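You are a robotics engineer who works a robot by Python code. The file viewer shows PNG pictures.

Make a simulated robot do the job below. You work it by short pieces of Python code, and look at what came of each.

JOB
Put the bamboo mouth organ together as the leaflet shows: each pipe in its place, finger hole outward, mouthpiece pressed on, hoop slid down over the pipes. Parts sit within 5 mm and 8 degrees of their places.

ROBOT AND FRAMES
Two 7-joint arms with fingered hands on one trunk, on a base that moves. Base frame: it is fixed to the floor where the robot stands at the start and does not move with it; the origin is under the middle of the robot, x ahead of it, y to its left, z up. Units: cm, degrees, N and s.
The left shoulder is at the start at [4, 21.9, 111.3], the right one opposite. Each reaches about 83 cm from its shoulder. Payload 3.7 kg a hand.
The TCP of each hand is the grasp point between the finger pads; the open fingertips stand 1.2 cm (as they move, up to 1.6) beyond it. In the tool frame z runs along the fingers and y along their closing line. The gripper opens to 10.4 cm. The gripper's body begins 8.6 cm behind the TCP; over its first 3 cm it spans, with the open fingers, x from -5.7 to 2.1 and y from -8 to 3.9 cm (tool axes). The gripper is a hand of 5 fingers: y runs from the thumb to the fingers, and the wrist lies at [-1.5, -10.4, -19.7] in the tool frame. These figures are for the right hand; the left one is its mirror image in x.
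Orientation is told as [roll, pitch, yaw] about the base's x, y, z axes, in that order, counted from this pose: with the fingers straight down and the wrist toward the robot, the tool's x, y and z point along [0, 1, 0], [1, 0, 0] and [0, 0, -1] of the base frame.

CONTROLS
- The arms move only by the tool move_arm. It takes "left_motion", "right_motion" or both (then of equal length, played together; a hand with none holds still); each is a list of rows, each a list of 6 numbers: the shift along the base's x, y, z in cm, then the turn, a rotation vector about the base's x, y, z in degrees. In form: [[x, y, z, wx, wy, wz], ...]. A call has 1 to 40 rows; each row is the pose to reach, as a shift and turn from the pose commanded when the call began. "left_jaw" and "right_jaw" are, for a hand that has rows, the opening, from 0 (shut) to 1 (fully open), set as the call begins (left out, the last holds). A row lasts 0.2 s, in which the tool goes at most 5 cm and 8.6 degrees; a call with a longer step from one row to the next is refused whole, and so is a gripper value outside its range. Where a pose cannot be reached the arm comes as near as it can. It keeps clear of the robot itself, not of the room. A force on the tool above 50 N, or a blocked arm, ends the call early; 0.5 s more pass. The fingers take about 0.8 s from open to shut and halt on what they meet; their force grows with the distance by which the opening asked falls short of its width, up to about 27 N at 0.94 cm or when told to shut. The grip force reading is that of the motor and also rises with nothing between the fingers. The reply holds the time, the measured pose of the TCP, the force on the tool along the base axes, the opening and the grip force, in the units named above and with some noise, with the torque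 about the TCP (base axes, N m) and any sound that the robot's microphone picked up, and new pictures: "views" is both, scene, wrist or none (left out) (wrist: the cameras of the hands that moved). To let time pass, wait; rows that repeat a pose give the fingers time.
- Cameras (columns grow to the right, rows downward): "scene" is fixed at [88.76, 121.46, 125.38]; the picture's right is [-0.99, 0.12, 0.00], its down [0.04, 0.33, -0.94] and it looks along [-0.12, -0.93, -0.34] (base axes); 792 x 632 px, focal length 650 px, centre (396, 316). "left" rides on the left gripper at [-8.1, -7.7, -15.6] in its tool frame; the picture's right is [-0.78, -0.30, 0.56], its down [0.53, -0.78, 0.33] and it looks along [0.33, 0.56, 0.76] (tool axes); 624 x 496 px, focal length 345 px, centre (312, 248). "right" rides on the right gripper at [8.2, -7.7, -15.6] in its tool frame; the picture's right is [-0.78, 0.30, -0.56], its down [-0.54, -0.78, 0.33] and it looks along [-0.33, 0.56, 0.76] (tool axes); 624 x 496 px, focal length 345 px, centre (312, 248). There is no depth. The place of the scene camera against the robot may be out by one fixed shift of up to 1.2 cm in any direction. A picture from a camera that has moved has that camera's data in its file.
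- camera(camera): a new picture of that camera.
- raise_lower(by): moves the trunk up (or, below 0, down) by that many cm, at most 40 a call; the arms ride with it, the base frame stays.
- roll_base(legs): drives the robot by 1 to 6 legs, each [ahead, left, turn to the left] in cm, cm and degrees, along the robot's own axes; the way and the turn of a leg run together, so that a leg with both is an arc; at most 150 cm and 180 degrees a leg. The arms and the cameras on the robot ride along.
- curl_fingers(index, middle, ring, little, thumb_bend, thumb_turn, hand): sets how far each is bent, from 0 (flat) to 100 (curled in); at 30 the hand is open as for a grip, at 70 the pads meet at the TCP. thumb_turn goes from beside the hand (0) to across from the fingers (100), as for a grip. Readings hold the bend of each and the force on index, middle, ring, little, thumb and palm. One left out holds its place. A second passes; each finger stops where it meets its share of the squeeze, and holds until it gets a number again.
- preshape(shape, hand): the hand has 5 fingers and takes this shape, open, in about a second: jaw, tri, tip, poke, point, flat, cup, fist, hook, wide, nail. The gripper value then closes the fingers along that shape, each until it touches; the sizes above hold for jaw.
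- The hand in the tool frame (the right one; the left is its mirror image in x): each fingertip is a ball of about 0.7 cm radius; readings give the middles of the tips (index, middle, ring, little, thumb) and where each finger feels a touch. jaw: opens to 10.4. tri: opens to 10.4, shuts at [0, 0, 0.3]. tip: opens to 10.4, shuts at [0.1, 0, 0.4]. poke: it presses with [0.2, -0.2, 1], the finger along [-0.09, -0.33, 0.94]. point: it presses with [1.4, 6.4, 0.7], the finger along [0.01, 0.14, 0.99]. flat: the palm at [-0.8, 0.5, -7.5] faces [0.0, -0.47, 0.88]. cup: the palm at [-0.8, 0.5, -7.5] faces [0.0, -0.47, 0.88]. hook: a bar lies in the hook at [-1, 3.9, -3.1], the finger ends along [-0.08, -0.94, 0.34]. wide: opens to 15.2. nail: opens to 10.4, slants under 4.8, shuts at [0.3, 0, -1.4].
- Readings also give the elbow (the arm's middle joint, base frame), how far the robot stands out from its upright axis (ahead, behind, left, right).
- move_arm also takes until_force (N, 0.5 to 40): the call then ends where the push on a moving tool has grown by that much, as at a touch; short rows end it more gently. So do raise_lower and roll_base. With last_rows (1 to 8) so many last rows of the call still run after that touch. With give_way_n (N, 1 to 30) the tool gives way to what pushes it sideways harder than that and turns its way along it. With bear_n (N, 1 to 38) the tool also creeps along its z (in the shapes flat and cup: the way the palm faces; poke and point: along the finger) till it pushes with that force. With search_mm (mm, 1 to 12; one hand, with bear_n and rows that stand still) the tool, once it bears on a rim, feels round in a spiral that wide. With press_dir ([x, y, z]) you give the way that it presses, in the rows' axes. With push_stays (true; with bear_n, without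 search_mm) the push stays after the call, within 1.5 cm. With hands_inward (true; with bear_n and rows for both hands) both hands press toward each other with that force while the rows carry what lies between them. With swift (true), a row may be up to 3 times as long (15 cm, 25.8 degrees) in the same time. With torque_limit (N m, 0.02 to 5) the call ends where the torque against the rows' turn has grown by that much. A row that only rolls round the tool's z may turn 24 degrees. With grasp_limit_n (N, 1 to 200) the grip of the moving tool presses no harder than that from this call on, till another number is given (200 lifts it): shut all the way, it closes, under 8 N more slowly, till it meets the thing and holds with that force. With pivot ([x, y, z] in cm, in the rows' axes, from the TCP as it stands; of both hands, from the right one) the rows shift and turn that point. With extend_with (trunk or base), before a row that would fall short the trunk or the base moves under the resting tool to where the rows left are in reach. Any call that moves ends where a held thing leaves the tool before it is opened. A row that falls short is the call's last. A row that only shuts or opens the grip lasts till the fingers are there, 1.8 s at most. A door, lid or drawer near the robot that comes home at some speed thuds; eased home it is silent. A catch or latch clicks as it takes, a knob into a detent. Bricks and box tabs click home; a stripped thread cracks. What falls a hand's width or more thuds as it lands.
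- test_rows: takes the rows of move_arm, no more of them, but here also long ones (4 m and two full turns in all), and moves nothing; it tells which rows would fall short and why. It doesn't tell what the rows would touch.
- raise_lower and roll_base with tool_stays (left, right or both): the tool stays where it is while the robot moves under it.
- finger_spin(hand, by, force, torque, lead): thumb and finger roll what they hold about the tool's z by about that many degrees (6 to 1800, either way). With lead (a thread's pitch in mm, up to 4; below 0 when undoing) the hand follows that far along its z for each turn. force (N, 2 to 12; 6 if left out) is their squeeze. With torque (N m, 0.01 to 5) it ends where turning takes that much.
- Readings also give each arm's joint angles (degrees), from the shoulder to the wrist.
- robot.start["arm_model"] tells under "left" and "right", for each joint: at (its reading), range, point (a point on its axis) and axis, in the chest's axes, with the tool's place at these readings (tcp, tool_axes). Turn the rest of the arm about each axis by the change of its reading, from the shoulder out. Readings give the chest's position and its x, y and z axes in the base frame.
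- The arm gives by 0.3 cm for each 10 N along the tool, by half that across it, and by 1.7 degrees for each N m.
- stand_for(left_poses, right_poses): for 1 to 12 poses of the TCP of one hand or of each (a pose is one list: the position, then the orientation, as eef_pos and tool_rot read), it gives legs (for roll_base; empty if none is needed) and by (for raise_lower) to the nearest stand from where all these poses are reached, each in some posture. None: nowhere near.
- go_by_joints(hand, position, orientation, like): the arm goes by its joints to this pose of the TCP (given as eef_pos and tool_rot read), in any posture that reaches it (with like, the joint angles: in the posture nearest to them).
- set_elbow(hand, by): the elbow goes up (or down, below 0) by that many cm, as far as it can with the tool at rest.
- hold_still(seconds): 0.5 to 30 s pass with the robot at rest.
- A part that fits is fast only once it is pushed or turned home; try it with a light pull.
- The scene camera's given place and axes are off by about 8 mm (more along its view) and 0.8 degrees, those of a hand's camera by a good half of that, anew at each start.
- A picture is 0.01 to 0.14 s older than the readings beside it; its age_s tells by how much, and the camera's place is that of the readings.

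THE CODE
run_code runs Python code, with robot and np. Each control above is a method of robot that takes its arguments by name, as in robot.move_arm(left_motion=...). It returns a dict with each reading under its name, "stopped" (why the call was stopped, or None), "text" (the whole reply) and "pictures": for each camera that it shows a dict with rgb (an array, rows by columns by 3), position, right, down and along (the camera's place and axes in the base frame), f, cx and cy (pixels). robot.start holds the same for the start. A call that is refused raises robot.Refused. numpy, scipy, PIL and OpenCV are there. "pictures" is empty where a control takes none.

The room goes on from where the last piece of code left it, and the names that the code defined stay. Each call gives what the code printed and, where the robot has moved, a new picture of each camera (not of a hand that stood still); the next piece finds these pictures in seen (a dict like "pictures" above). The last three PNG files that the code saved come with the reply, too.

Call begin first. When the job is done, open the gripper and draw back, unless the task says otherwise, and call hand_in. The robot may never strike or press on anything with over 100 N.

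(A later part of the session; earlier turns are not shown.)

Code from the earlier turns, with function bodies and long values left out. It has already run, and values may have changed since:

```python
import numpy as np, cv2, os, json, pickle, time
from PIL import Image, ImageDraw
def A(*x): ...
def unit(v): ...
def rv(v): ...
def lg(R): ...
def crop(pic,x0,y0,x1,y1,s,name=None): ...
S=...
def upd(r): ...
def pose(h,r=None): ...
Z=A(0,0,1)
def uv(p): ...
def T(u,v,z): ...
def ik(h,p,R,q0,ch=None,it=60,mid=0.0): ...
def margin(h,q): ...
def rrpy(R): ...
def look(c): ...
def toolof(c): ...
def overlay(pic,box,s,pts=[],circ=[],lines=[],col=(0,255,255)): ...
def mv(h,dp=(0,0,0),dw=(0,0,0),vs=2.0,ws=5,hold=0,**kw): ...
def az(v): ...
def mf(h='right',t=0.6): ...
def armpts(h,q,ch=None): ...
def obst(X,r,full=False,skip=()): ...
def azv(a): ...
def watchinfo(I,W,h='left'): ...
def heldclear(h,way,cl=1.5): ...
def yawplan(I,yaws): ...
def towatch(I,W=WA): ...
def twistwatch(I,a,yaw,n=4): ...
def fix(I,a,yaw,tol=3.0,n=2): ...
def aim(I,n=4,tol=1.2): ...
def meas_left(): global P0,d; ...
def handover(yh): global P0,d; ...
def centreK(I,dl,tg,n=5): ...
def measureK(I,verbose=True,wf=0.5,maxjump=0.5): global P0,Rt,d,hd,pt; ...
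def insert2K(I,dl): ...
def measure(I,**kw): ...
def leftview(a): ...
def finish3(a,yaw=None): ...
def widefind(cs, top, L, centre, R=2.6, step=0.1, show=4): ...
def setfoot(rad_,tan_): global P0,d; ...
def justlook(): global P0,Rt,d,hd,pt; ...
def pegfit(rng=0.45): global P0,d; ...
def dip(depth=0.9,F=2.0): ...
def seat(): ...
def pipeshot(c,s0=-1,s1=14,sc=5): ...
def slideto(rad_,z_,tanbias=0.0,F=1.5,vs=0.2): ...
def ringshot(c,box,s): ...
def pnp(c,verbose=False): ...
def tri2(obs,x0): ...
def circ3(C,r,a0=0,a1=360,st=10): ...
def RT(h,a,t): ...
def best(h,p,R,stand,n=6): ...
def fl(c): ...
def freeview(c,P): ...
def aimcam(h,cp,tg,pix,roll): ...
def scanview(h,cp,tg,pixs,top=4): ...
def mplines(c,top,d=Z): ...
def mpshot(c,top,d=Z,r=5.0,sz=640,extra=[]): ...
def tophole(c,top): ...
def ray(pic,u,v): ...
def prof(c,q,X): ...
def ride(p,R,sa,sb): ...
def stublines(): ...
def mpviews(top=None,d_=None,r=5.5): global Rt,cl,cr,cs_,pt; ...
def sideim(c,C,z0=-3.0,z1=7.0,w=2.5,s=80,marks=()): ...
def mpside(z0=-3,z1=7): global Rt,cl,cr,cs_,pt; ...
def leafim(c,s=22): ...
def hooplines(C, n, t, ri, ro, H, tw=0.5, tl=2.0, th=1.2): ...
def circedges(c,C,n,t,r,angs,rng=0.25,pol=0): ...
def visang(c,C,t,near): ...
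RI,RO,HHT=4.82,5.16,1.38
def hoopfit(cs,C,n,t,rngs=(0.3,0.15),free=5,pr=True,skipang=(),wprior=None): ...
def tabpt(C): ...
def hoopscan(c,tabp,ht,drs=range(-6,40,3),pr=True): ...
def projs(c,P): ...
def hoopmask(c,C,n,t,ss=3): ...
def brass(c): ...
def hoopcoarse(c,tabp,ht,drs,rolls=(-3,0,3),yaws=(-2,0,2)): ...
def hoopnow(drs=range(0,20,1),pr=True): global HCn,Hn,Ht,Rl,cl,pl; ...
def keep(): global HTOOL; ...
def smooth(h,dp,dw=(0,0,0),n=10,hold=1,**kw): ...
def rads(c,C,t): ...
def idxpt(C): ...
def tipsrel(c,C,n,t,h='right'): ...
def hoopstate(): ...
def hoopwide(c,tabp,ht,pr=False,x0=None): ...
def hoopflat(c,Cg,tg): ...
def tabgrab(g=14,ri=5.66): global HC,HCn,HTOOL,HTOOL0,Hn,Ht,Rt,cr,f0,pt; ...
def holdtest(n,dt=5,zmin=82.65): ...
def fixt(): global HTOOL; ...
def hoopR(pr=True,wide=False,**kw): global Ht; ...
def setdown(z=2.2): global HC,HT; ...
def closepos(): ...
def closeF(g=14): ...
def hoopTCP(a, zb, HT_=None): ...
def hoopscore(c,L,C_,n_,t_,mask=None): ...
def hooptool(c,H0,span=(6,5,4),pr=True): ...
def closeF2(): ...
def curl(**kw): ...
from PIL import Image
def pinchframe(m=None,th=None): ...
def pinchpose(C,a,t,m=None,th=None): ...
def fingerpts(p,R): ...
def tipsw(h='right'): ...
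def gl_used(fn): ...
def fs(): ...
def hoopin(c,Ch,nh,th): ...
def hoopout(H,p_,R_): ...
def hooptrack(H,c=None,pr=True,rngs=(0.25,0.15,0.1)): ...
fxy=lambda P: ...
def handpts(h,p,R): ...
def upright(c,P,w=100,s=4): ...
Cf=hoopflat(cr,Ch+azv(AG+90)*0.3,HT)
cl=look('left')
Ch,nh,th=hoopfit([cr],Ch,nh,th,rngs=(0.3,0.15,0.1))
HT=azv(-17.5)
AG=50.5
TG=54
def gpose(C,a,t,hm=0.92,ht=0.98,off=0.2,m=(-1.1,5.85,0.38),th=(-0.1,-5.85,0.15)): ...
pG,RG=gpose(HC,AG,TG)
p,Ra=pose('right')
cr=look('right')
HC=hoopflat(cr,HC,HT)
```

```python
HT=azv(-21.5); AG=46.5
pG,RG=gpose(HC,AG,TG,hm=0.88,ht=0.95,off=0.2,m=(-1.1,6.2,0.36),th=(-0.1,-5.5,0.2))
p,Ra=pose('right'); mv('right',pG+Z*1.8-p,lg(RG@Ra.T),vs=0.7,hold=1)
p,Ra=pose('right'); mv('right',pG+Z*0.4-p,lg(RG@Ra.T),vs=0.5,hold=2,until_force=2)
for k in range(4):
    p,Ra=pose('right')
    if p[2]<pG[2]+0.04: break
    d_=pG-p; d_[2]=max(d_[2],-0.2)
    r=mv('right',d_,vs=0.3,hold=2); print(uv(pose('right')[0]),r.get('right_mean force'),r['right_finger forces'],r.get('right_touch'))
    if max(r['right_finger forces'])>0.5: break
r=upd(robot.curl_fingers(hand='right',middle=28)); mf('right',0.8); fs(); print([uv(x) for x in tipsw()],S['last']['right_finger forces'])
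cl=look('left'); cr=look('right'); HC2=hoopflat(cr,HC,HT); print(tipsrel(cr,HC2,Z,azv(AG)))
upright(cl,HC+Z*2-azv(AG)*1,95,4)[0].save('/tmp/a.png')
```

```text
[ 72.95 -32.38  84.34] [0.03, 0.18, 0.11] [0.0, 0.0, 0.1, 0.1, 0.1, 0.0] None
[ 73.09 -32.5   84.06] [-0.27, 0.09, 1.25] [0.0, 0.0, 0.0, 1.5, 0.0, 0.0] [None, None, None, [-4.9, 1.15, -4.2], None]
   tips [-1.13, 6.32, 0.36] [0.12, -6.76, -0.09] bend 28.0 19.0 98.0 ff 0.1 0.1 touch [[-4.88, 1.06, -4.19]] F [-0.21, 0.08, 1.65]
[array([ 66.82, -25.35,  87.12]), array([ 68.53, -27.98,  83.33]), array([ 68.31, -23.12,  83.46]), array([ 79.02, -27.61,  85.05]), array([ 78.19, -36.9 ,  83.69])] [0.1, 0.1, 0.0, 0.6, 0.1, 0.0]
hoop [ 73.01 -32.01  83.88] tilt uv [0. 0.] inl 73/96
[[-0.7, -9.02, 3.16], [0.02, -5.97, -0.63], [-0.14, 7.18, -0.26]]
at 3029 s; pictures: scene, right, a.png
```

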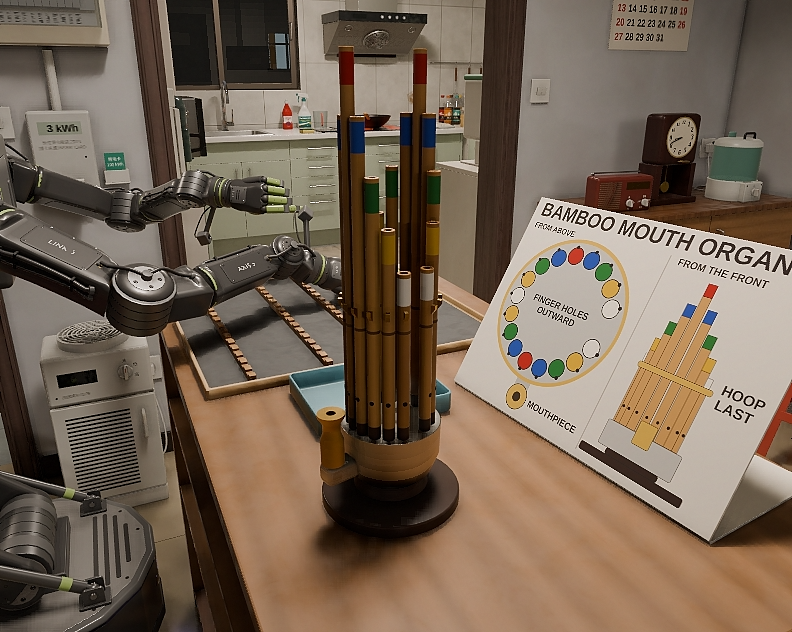

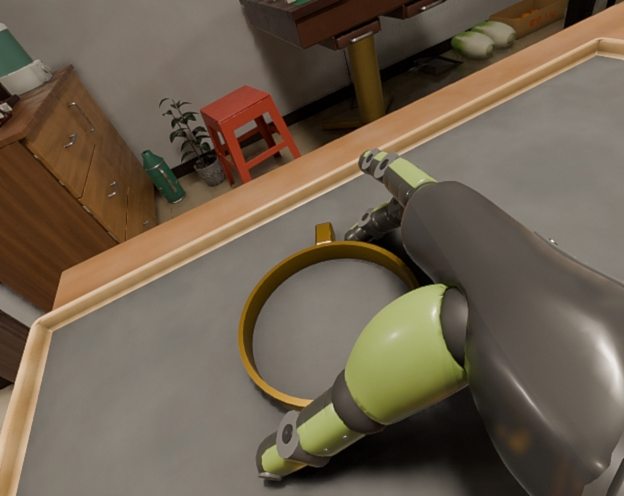

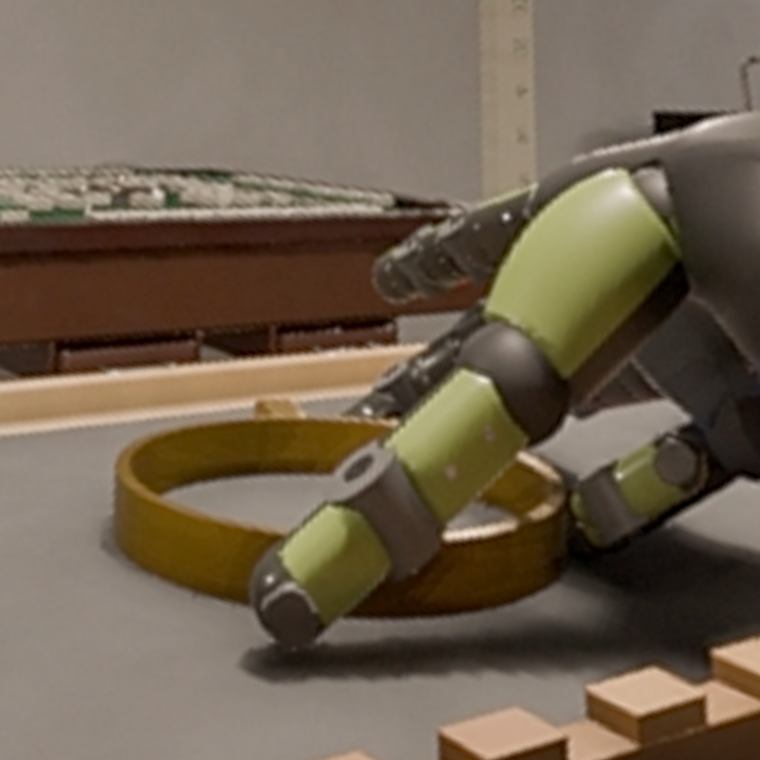

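```python
r=mv('right',Z*0.12+azv(AG)*0.2+azv(AG+90)*0.1,np.cross(Z,azv(AG+90))*0.4+np.cross(Z,azv(AG))*0.5,hold=2); print(r.get('right_mean force'),r['right_finger forces'],[uv(x) for x in tipsw()])
r=upd(robot.curl_fingers(hand='right',thumb_bend=60)); fs()
for k in range(4): mf('right',1.0); fs()
print(S['last']['right_finger forces'],[uv(x) for x in tipsw()])
cl=look('left'); cr=look('right'); HC2=hoopflat(cr,HC2,HT); print(tipsrel(cr,HC2,Z,azv(AG)))
upright(cl,HC+Z*2-azv(AG)*1,95,4)[0].save('/tmp/a.png')
```

```text
[0.01, -0.04, 0.11] [0.0, 0.0, 0.0, 0.2, 0.1, 0.0] [array([ 66.71, -25.54,  87.32]), array([ 68.41, -28.13,  83.5 ]), array([ 68.19, -23.28,  83.69]), array([ 78.66, -27.69,  85.13]), array([ 78.06, -37.05,  83.72])]
   tips [-1.09, 6.72, 0.31] [0.21, -4.77, 0.38] bend 25.0 10.0 100.0 ff 3.5 3.3 touch [[-1.12, 6.14, 0.05], [0.04, -4.13, -0.05]] F [0.09, 0.28, 0.28]
   tips [-1.1, 6.67, 0.33] [0.28, -4.76, 0.49] bend 26.0 33.0 100.0 ff 3.5 3.0 touch [[-1.06, 6.21, 0.26], [0.22, -4.13, -0.18]] F [-0.5, 0.23, 0.8]
   tips [-1.1, 6.67, 0.33] [0.28, -4.76, 0.49] bend 26.0 33.0 100.0 ff 3.5 3.0 touch [[-1.1, 6.21, 0.16], [0.29, -4.12, -0.06]] F [-0.38, 0.15, 1.1]
   tips [-1.1, 6.67, 0.33] [0.28, -4.76, 0.49] bend 26.0 33.0 100.0 ff 3.5 3.0 touch [[-1.05, 6.19, 0.15], [0.3, -4.13, -0.1]] F [-0.33, 0.16, 0.8]
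   tips [-1.1, 6.67, 0.33] [0.28, -4.76, 0.49] bend 26.0 33.0 100.0 ff 3.5 2.9 touch [[-1.16, 6.26, 0.24], [0.26, -4.09, -0.14]] F [-0.25, 0.02, 0.94]
[0.0, 3.5, 0.0, 0.0, 2.9, 0.0] [array([ 66.72, -25.52,  87.38]), array([ 68.15, -27.88,  83.62]), array([ 68.2 , -23.25,  83.74]), array([ 78.65, -27.63,  85.16]), array([ 76.16, -36.15,  83.69])]
hoop [ 72.45 -31.73  83.9 ] tilt uv [0. 0.] inl 37/68
[[-0.65, -8.45, 3.46], [0.07, -5.79, -0.3], [0.57, 5.71, -0.24]]
at 3036 s; pictures: scene, right, a.png
```

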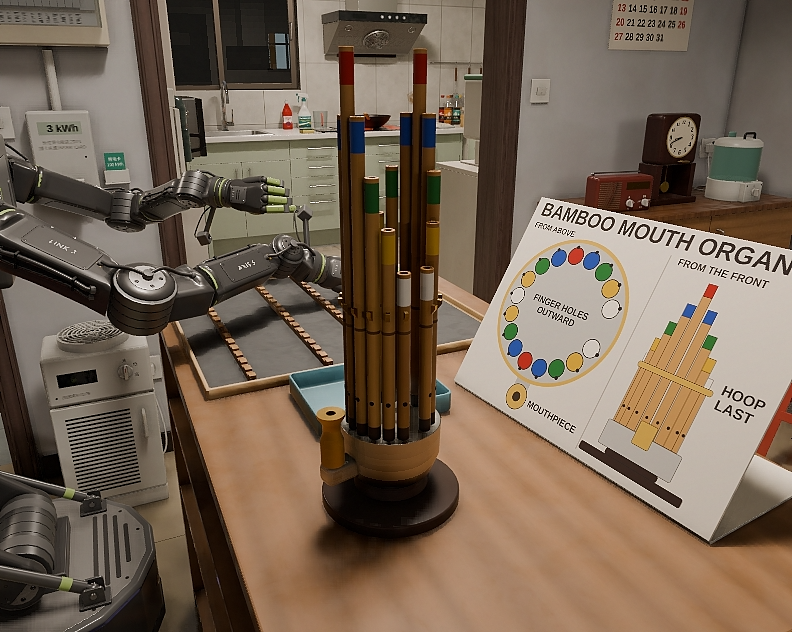

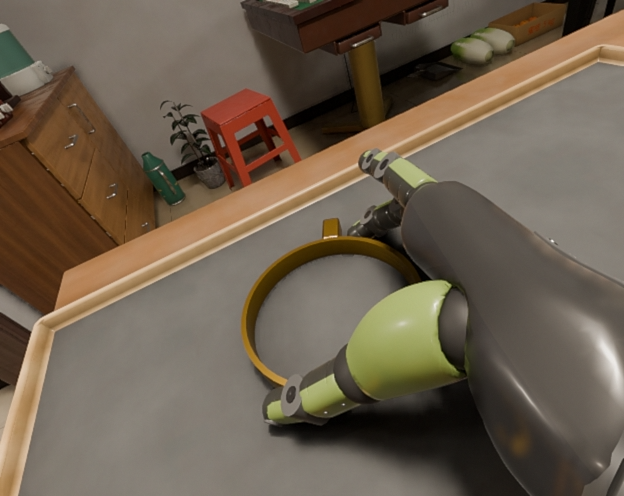

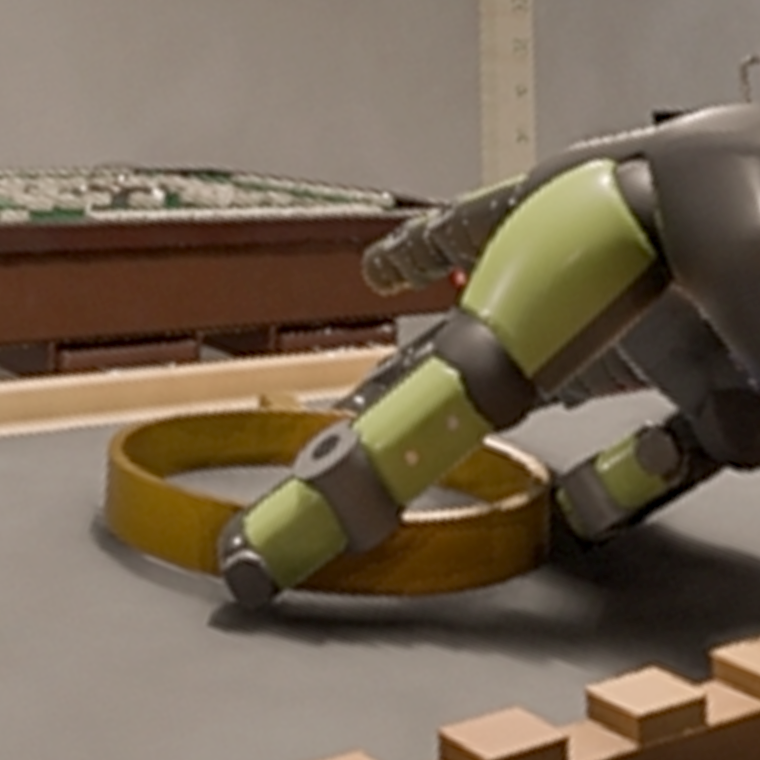

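```python
def hooprel(C_,n_,c=None):
    p_,R_=toolof(c) if c else pose('right'); f_=unit(azv(az(R_[:,2]))); Tp=S['last']['right_fingertips']
    ch=unit(R_@(A(Tp[1])-A(Tp[4]))); ch=unit(ch-n_*(ch@n_)); fw=np.cross(n_,ch)
    print('   a=%.1f'%az(fw),'tips(fwd,lat,up)',[np.round([(p_+R_@A(Tp[k])-C_)@a_ for a_ in (fw,ch,n_)],2).tolist() for k in (1,4)],'front up %.1f finger side up %.1f'%(np.degrees(fw[2]),np.degrees(ch[2])))
Ch,nh,th=hoopfit([cr],HC2,Z,HT,rngs=(0.4,0.25,0.15,0.1)); hooprel(Ch,nh,cr)
smooth('right',Z*0.9,n=5); print(mf('right',1.0)); fs()
cr=look('right'); Ch,nh,th=hoopfit([cr],Ch+Z*0.8,nh,th,rngs=(0.4,0.25,0.15,0.1)); hooprel(Ch,nh,cr)
for k in range(3): mf('right',4.0); fs()
cl=look('left'); cr=look('right'); Ch,nh,th=hoopfit([cr],Ch,nh,th,rngs=(0.3,0.15,0.1)); hooprel(Ch,nh,cr)
upright(cl,HC+Z*2-azv(AG)*1,95,4)[0].save('/tmp/a.png')
overlay(cr,(200,180,460,490),3,circ=[(tipsw()[1],0.7),(tipsw()[4],0.7)],lines=hooplines(Ch,nh,th,RI,RO,HHT)).save('/tmp/b.png')
```

```text
hoop [ 72.91 -31.43  83.99] tilt uv [5.7 4.5] inl 44/67
   a=44.0 tips(fwd,lat,up) [[0.81, 5.87, -0.57], [0.81, -5.64, -0.37]] front up 7.2 finger side up 0.7
[ 0.08  0.1  -0.75]
   tips [-1.23, 6.63, 0.24] [0.28, -4.76, 0.49] bend 26.0 33.0 100.0 ff 3.4 3.3 touch [[-1.22, 6.05, 0.21], [0.26, -4.09, -0.12]] F [0.08, 0.1, -0.75]
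hoop [ 73.31 -31.46  85.35] tilt uv [3.4 7.7] inl 58/82
   a=43.2 tips(fwd,lat,up) [[0.88, 6.2, -0.75], [0.88, -5.28, -1.25]] front up 7.7 finger side up -3.2
   tips [-1.23, 6.63, 0.24] [0.28, -4.76, 0.49] bend 26.0 33.0 100.0 ff 3.5 3.4 touch [[-1.18, 6.14, 0.14], [0.3, -4.12, -0.14]] F [0.05, -0.06, -0.72]
   tips [-1.23, 6.63, 0.24] [0.28, -4.76, 0.49] bend 26.0 33.0 100.0 ff 3.5 3.3 touch [[-1.17, 6.08, 0.15], [0.33, -4.11, -0.11]] F [-0.04, 0.08, -0.71]
   tips [-1.23, 6.63, 0.24] [0.28, -4.76, 0.49] bend 26.0 33.0 100.0 ff 3.4 3.3 touch [[-1.21, 6.09, 0.21], [0.31, -4.1, -0.07]] F [0.0, 0.09, -0.67]
hoop [ 73.31 -31.47  85.34] tilt uv [3.4 7.5] inl 49/75
   a=43.2 tips(fwd,lat,up) [[0.88, 6.19, -0.74], [0.88, -5.29, -1.23]] front up 7.6 finger side up -3.2
at 3050 s; pictures: scene, right, a.png, b.png
```

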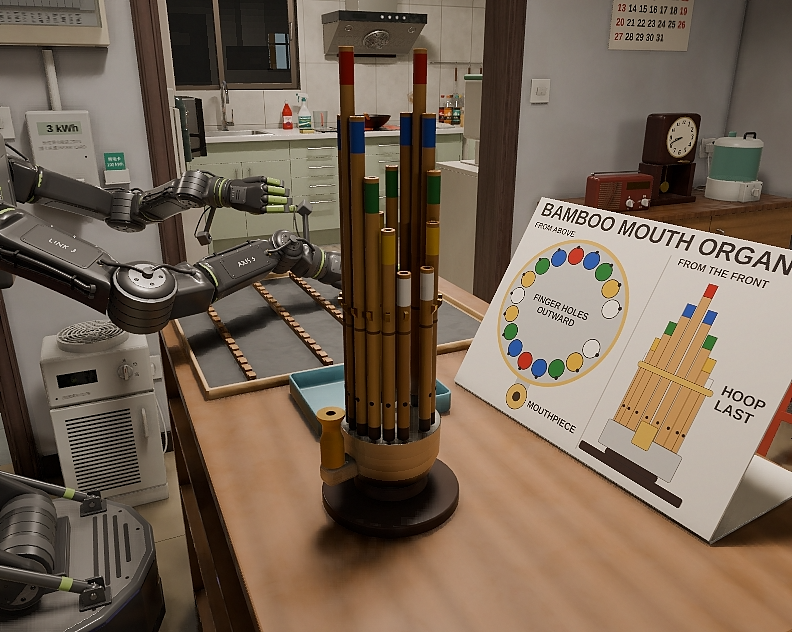

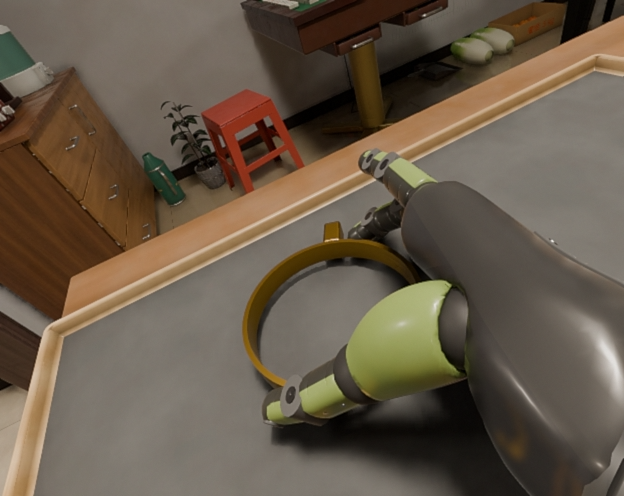

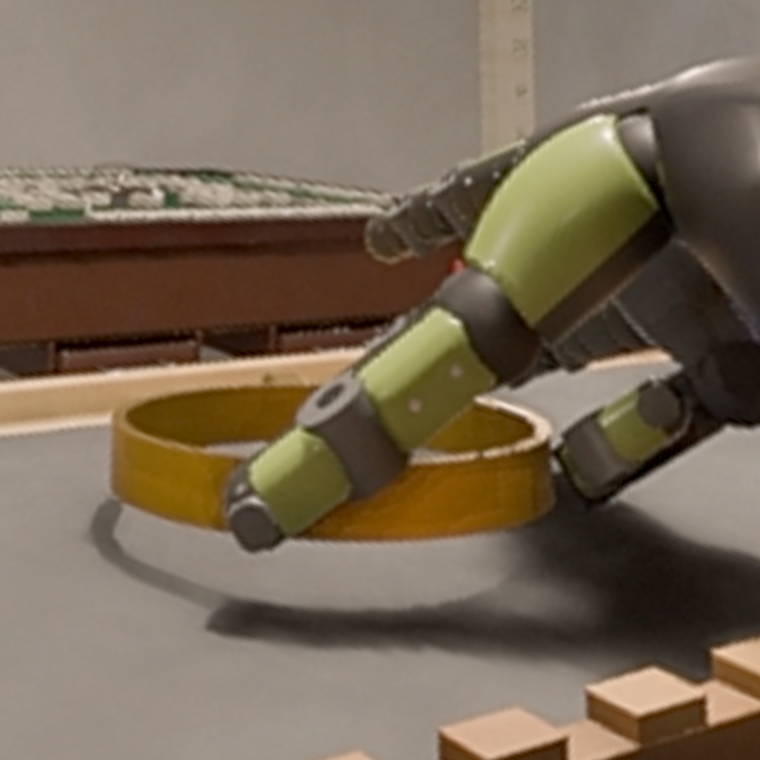

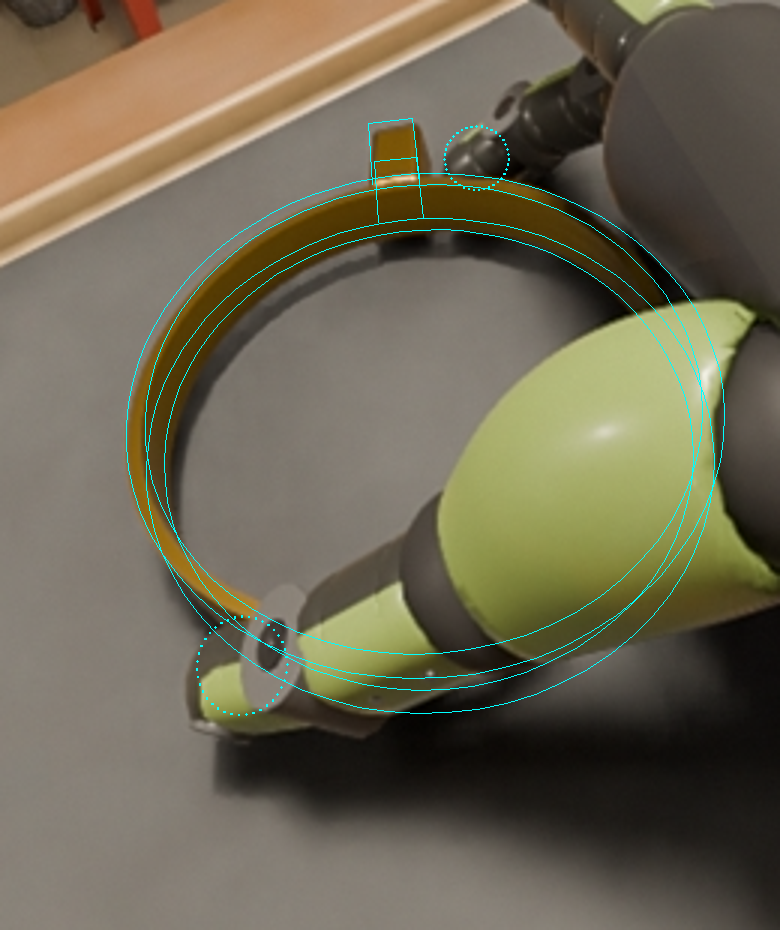

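```python
Image.fromarray((np.clip(np.hstack([brass(cr),brass(cl)]),0,1)*255).astype(np.uint8)).save('/tmp/a.png')
```

```text
at 3050 s; pictures: a.png
```

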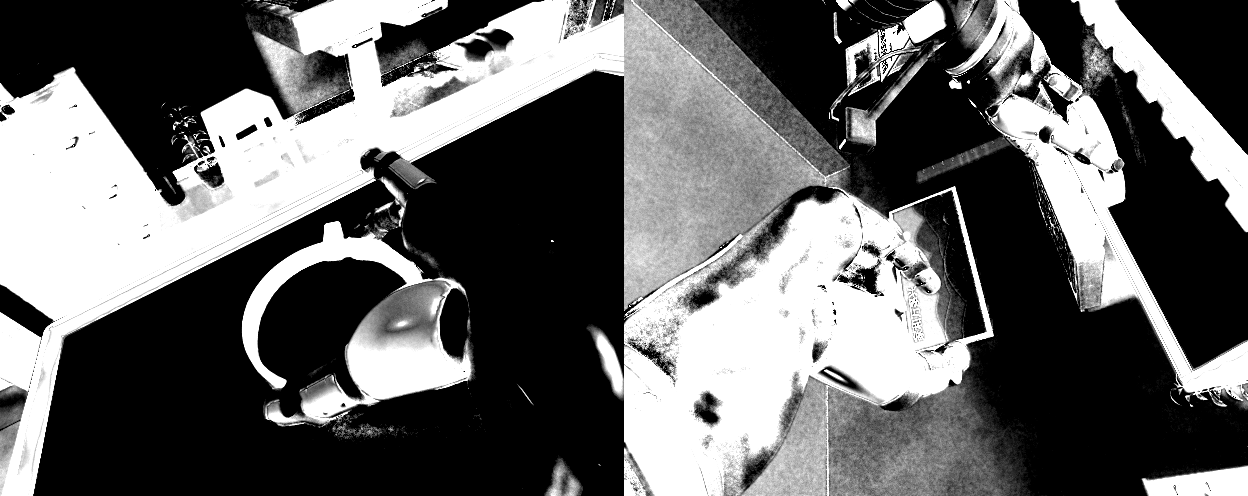

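```python
from scipy.optimize import minimize
def brass2(c):
    im=c['rgb'].astype(np.float32); R_,G_,B_=im[...,0],im[...,1],im[...,2]
    s=np.clip((0.5-(B_+2)/(R_+4))/0.2,-1,1); s[(G_>0.93*R_)&(s>0)]=-1; return s
def polymask(shape,polys):
    m=np.zeros(shape[:2],np.uint8)
    for P in polys: cv2.fillPoly(m,[np.array(P,np.int32)],1)
    return m>0
def hoopmask2(c,C,n,t,box,ss=3):
    c2=dict(c,cx=c['cx']-box[0],cy=c['cy']-box[1],rgb=c['rgb'][box[1]:box[3],box[0]:box[2]]); return hoopmask(c2,C,n,t,ss)
def regionfit(views,C,n,t,shift=True,step=0.3):
    # views: (cam, score image); cameras after the first get a free sideways shift
    b=np.cross(n,t); boxes=[]
    for c,B in views:
        q=projs(c,np.array(sum(hooplines(C,n,t,RI,RO+1.2,HHT+1)[:4],[]))); lo=np.maximum(q.min(0)-10,0).astype(int); hi=np.minimum(q.max(0)+10,A(B.shape[1],B.shape[0])).astype(int); boxes.append((*lo,*hi))
    def mk(x):
        n2=unit(n+0.2*(x[3]*t+x[4]*b)); return C+x[0]*t+x[1]*b+x[2]*n,n2,unit(t-n2*(t@n2))
    def cams(x): return [views[0][0]]+[dict(c,position=c['position']+c['right']*x[5+2*k]+c['down']*x[6+2*k]) if shift else c for k,(c,B) in enumerate(views[1:])]
    def f(x): return -sum((hoopmask2(c,*mk(x),bx)*B[bx[1]:bx[3],bx[0]:bx[2]]).sum() for c,(_,B),bx in zip(cams(x),views,boxes))
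    N_=5+(2*(len(views)-1) if shift else 0); x=np.zeros(N_)
    for s_ in (step,step/3):
        so=minimize(f,x,method='Nelder-Mead',options=dict(initial_simplex=np.r_[[x],x+s_*np.eye(N_)],maxfev=500,xatol=0.005,fatol=0.5)); x=so.x
    C_,n_,t_=mk(x); print('region hoop',uv(C_),'tilt uv',(uv(n_)[:2]*57.3).round(1),'score %.0f'%-so.fun,'shift',x[5:].round(2)); return C_,n_,t_,cams(x)
RHAND=[[(258,430),(258,398),(282,372),(330,358),(344,340),(365,305),(410,281),(424,276),(400,235),(400,190),(624,190),(624,496),(258,496)]]
Br=brass2(cr); Br[polymask(Br.shape,RHAND)]=0
Bl=brass2(cl); iml=cl['rgb'].astype(int)
Ch,nh,th,cc_=regionfit([(cr,Br)],T(72.7,-31.7,85.1),Z,HT); hooprel(Ch,nh,cr)
overlay(cr,(200,180,460,490),3,lines=hooplines(Ch,nh,th,RI,RO,HHT)).save('/tmp/b.png')
im,f_=upright(cl,Ch,60,6); dr=ImageDraw.Draw(im)
for l in hooplines(Ch,nh,th,RI,RO,HHT): dr.line([f_(x) for x in l],fill=(0,255,255))
im.save('/tmp/a.png')
Image.fromarray(((np.hstack([Br,Bl])+1)*127).astype(np.uint8)).save('/tmp/c.png')
```

```text
region hoop [ 72.65 -31.67  84.85] tilt uv [-1.   2.3] score 3999 shift []
   a=43.3 tips(fwd,lat,up) [[0.38, 5.85, -0.24], [0.38, -5.64, -0.57]] front up 0.9 finger side up -2.4
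at 3050 s; pictures: b.png, a.png, c.png
```

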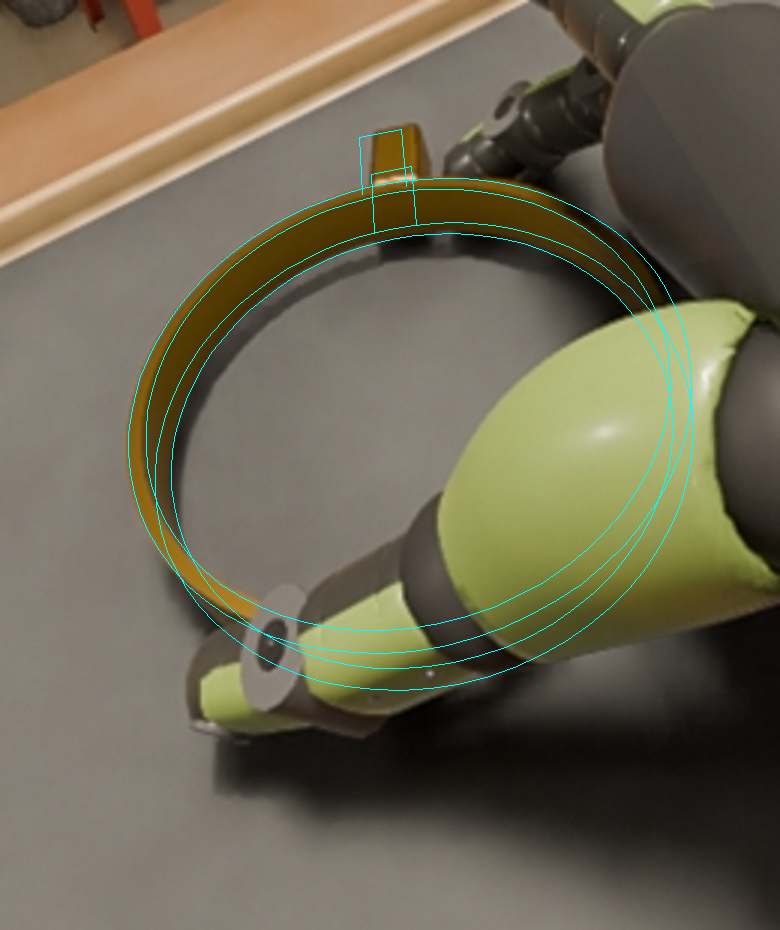

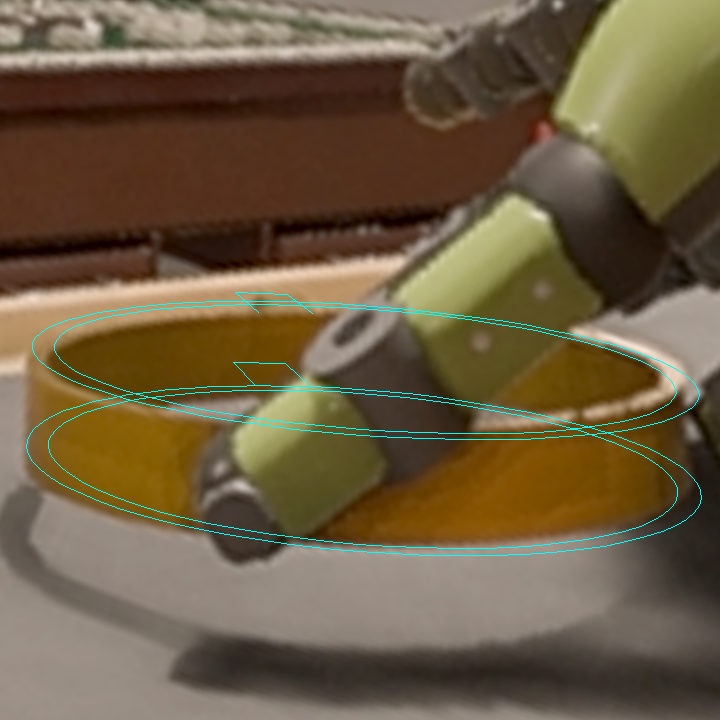

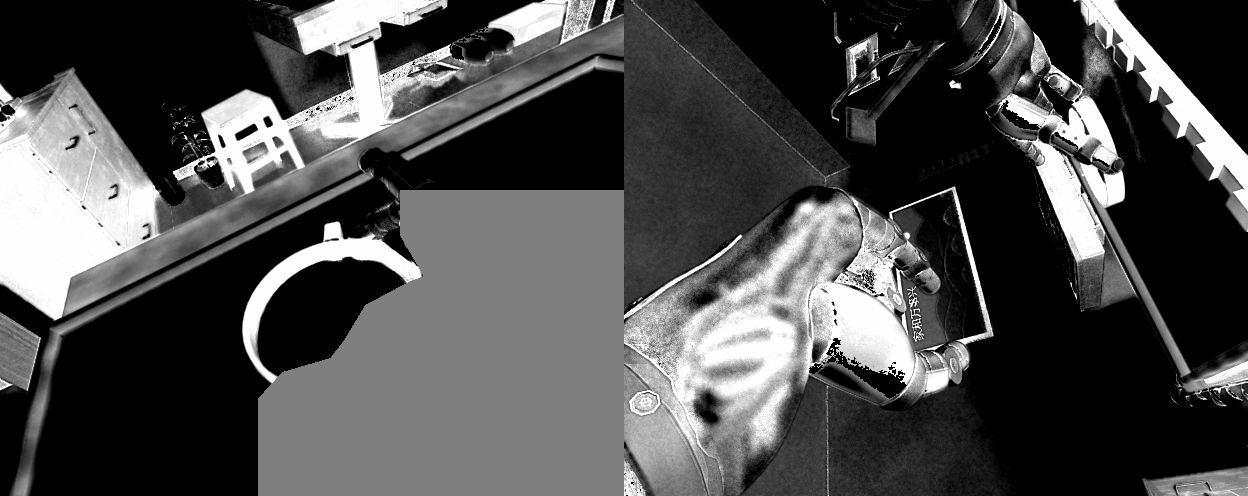

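```python
def handgap(pl_,Rl_,pr_=None,Rr_=None):
    Xr,r1=fingerpts(*( (pr_,Rr_) if pr_ is not None else pose('right'))); Xl,r2=handpts('left',pl_,Rl_)
    return float((np.linalg.norm(Xr[:,None]-Xl[None],axis=2)-r1[:,None]-r2[None]).min())
o=scanview('left',Ch+Z*34,Ch,[(420,130),(312,130),(450,248),(480,330),(400,200),(480,120)],top=0)
for e in o[:12]:
    pL,RL=aimcam('left',Ch+Z*34,Ch,e[2],e[3]); print(e,'gap %.1f'%handgap(pL,RL))
```

```text
at 3050 s; pictures: none, as the robot has not moved
```

```python
def scan2(h,cp,tg,pixs,rolls=range(-180,180,15),top=10,maxrot=170,clr=2.0,gap=True):
    q0=A(S['last'][h+'_joint angles']); p0,Ra=pose(h); out=[]
    for pix in pixs:
        for roll in rolls:
            p,R=aimcam(h,cp,tg,pix,roll); c_,k=obst(*handpts(h,p,R)); ang=np.linalg.norm(lg(R@Ra.T))
            if c_<clr or ang>maxrot: continue
            q=q0; worst=99
            for f in np.linspace(0,1,9)[1:]: q,e,an=ik(h,p0+(p-p0)*f,rv(lg(R@Ra.T)*f)@Ra,q,it=25); worst=min(worst,margin(h,q))
            if e<0.1 and an<1 and obst(*armpts(h,q))[0]>2: out.append((round(margin(h,q)),round(worst),round(c_,1),pix,roll,uv(p).round(0),np.round(rrpy(R)),round(ang),round(handgap(p,R),1) if gap else 0))
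    out.sort(key=lambda o:-o[0])
    for o in out[:top]: print(o)
    return out
o=scan2('left',Ch+Z*32,Ch,[(420,130),(312,110),(450,248),(480,350),(480,120),(150,110),(400,380)])
```

```text
at 3050 s; pictures: none, as the robot has not moved
```

```python
VW=[(cr,'r'),(cl,'l1')]
o=scan2('left',Ch+30*azv(75)+Z*16,Ch+Z*3-azv(43)*2,[(420,130),(312,110),(450,248),(480,350),(480,120)],top=4)
o2=scan2('left',Ch+22*azv(110)+Z*25,Ch+Z*3-azv(43)*2,[(420,130),(312,110),(450,248),(480,350),(480,120)],top=4)
o3=scan2('left',Ch+14*azv(135)+Z*30,Ch+Z*3-azv(43)*2,[(420,130),(312,110),(450,248),(480,350),(480,120)],top=4)
```

```text
(38, 38, 8.7, (420, 130), 45, array([ 88., -40.,  97.]), array([-66.,  66.,   9.]), 160, 3.9)
(38, 38, 7.5, (480, 120), 60, array([ 89., -43.,  95.]), array([-48.,  63.,  19.]), 167, 7.2)
(37, 37, 11.7, (312, 110), 15, array([ 85., -35., 102.]), array([-113.,   67.,  -21.]), 142, -1.3)
(37, 37, 9.9, (312, 110), 30, array([ 87., -36., 100.]), array([-99.,  58., -20.]), 155, 0.6)
(20, 20, 12.1, (312, 110), 30, array([ 87., -30., 100.]), array([-59.,  55.,  20.]), 167, -1.2)
(11, 11, 13.0, (312, 110), 15, array([ 86., -28., 101.]), array([-61.,  62.,  31.]), 155, -1.7)
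(10, 10, 9.0, (450, 248), 45, array([ 85., -36.,  96.]), array([-26.,  42.,  70.]), 167, -1.2)
(9, 9, 11.2, (450, 248), 120, array([ 78., -42.,  96.]), array([-25.,   9.,   1.]), 129, 7.8)
at 3050 s; pictures: none, as the robot has not moved
```

```python
def grid(im,x0,y0,s,step=20):
    dr=ImageDraw.Draw(im)
    for x in range((x0//step+1)*step,x0+im.width//s,step): dr.line([((x-x0)*s,0),((x-x0)*s,8)],fill=(255,255,0)); dr.text(((x-x0)*s+2,8),str(x),fill=(255,255,0))
    for y in range((y0//step+1)*step,y0+im.height//s,step): dr.line([(0,(y-y0)*s),(8,(y-y0)*s)],fill=(255,255,0)); dr.text((10,(y-y0)*s-5),str(y),fill=(255,255,0))
    return im
def bright(im,g=0.65): return Image.fromarray((255*(np.array(im)/255.)**g).astype(np.uint8))
grid(bright(crop(cr,230,140,530,460,3)),230,140,3).save('/tmp/a.png')
grid(bright(crop(cl,320,40,510,210,5)),320,40,5,10).save('/tmp/b.png')
```

```text
at 3050 s; pictures: a.png, b.png
```

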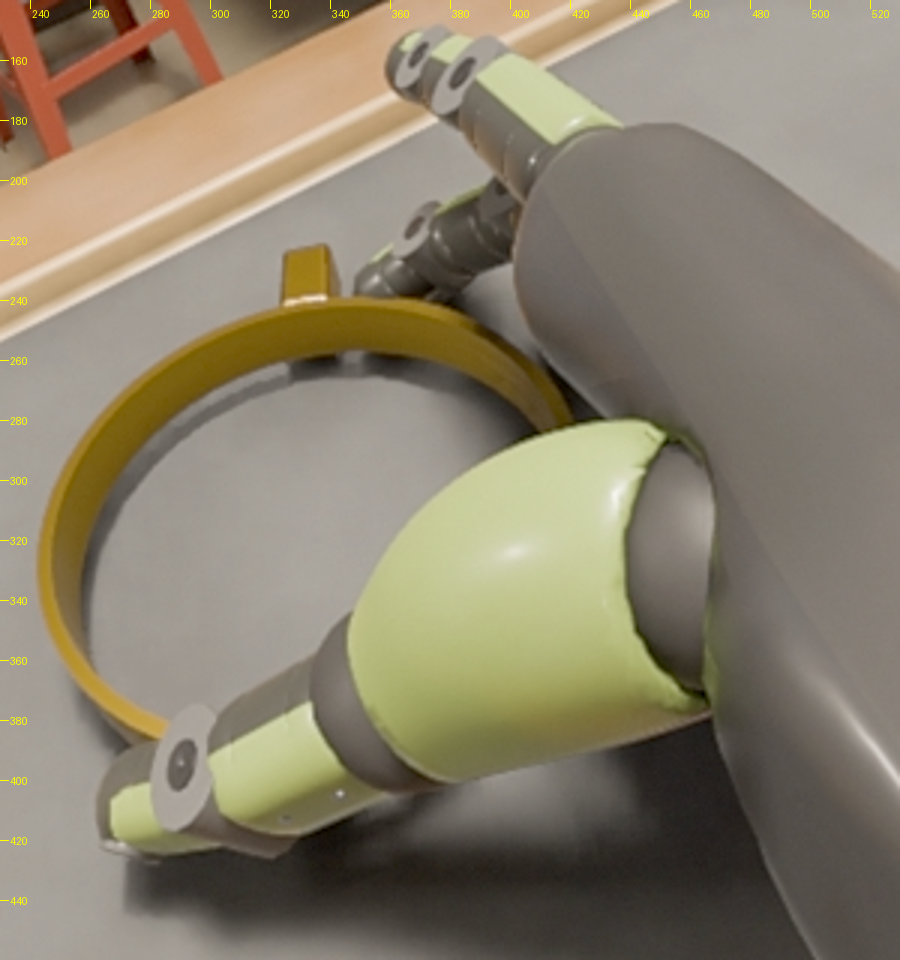

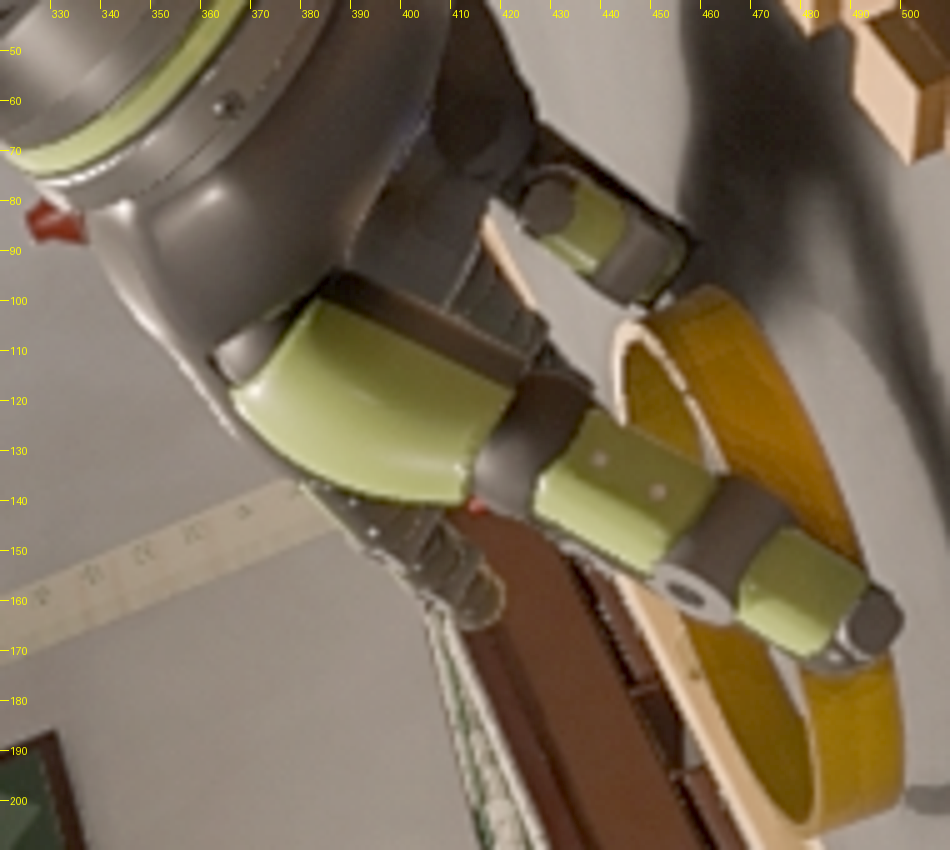

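```python
def tri_(c1,q1,c2,q2):
    o1,d1=ray(c1,*q1); o2,d2=ray(c2,*q2); s=np.linalg.lstsq(np.c_[d1,-d2],o2-o1,rcond=None)[0]; return o1+s[0]*d1,np.linalg.norm(o1+s[0]*d1-o2-s[1]*d2)
pr_,Rr_=toolof(cr); fw=azv(43.3); lt=azv(43.3-90)
SPH=[]
for nm,q1,q2,r1,r2 in (('ipdisc',(290.3,394.5),(456.8,158.5),0,0),('ip',(305,400),(463,150),27,14),('prox',(330,388),(444,138),29,13.5),('mcp',(368,368),(427,128.5),35,15),('bulge',(403,337),(394,119),53,20.5),('cmc',(452,328),(376,110),48,15),('idxmcp',(432,218),(383,128),31,10),('idxtip',(370,161),(414,159),12,6.5)):
    P_,e=tri_(cr,q1,cl,q2); D1=(P_-cr['position'])@cr['along']; D2=(P_-cl['position'])@cl['along']; rad=r1*D1/345; x_=P_-Ch
    print(nm,'tool',(Rr_.T@(P_-pr_)).round(2),'err %.2f'%e,'rad %.2f %.2f'%(rad,r2*D2/345),'fwd %.2f lat %.2f up %.2f'%(x_@fw,x_@lt,x_[2]),'r-rad %.2f'%(np.hypot(x_@fw,x_@lt)-rad),'ang from rear %.0f'%np.degrees(np.arctan2(x_@lt,-x_@fw)))
    if r1: SPH.append((*(Rr_.T@(P_-pr_)),rad))
print(uv(cr['position']),(cr['position']-Ch)@fw,(cr['position']-Ch)@lt)
```

```text
ipdisc tool [ 1.22 -4.69 -1.67] err 0.18 rad 0.00 0.00 fwd -0.80 lat -5.63 up 1.71 r-rad 5.69 ang from rear -82
ip tool [ 0.44 -4.62 -1.63] err 0.19 rad 1.14 1.11 fwd -1.22 lat -5.48 up 1.07 r-rad 4.47 ang from rear -77
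prox tool [ 0.48 -4.18 -3.26] err 0.32 rad 1.14 1.09 fwd -2.47 lat -4.99 up 2.10 r-rad 4.43 ang from rear -64
mcp tool [ 0.16 -3.36 -4.88] err 0.02 rad 1.31 1.24 fwd -3.88 lat -4.09 up 2.86 r-rad 4.32 ang from rear -46
bulge tool [ 1.08 -2.91 -7.37] err 0.33 rad 1.69 1.72 fwd -5.31 lat -3.69 up 5.11 r-rad 4.78 ang from rear -35
cmc tool [ 1.08 -2.92 -9.18] err 0.12 rad 1.34 1.26 fwd -6.76 lat -3.64 up 6.19 r-rad 6.34 ang from rear -28
idxmcp tool [ 1.06  1.95 -7.95] err 0.16 rad 1.19 0.98 fwd -5.32 lat 1.15 up 5.83 r-rad 4.25 ang from rear 12
idxtip tool [ 1.2   9.74 -2.44] err 0.13 rad 0.76 0.78 fwd -0.05 lat 8.71 up 3.31 r-rad 7.95 ang from rear 90
[ 84.35 -33.05 100.14] -7.575246752654131 -9.032255670552129
at 3050 s; pictures: none, as the robot has not moved
```

```python
r=mv('right',-Z*0.7,vs=0.3,hold=1); print(mf('right',0.6)); fs()
r=mv('right',-Z*0.2,vs=0.1,hold=1); print(mf('right',0.6)); fs()
r=upd(robot.curl_fingers(hand='right',thumb_bend=22)); fs(); mf('right',1.5); fs()
r=upd(robot.curl_fingers(hand='right',middle=24)); mf('right',0.7); fs()
cr=look('right'); HC=hoopflat(cr,T(72.6,-31.65,83.85),azv(-23)); print(tipsrel(cr,HC,Z,azv(43.3)))
overlay(cr,(200,180,460,490),3,circ=[(tipsw()[1],0.7),(tipsw()[4],0.7)],lines=hooplines(HC,Z,azv(-23),RI,RO,HHT)).save('/tmp/b.png')
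```

```text
[ 0.48  0.25 -0.45]
   tips [-1.2, 6.63, 0.3] [0.28, -4.76, 0.49] bend 26.0 33.0 100.0 ff 3.3 3.5 touch [[-1.2, 6.09, 0.15], [0.32, -4.05, -0.16]] F [0.48, 0.25, -0.45]
[ 0.21 -0.3   1.  ]
   tips [-1.2, 6.63, 0.3] [0.28, -4.76, 0.49] bend 26.0 33.0 100.0 ff 3.2 3.5 touch [[-1.22, 6.1, 0.25], [0.35, -4.11, -0.29]] F [0.21, -0.3, 1.0]
   tips [-1.09, 6.23, 0.36] [0.44, -6.22, 0.08] bend 28.0 22.0 97.0 ff 0.1 0.0 touch [[-1.22, 6.1, 0.25], [0.35, -4.11, -0.29]] F [-0.02, 0.05, 0.25]
   tips [-1.09, 6.23, 0.36] [-0.01, -6.64, -0.07] bend 28.0 20.0 98.0 ff 0.0 0.1 touch [[-1.22, 6.1, 0.25], [0.35, -4.11, -0.29]] F [-0.18, 0.16, -0.02]
   tips [-1.01, 6.87, 0.17] [-0.01, -6.64, -0.07] bend 24.0 20.0 98.0 ff 0.1 0.0 touch [[-1.22, 6.1, 0.25], [0.35, -4.11, -0.29]] F [-0.23, 0.16, 0.05]
hoop [ 72.83 -32.37  83.85] tilt uv [0. 0.] inl 73/100
[[-0.36, -9.18, 3.37], [0.15, -6.67, -0.2], [-0.76, 6.85, -0.33]]
at 3057 s; pictures: scene, right, b.png
```

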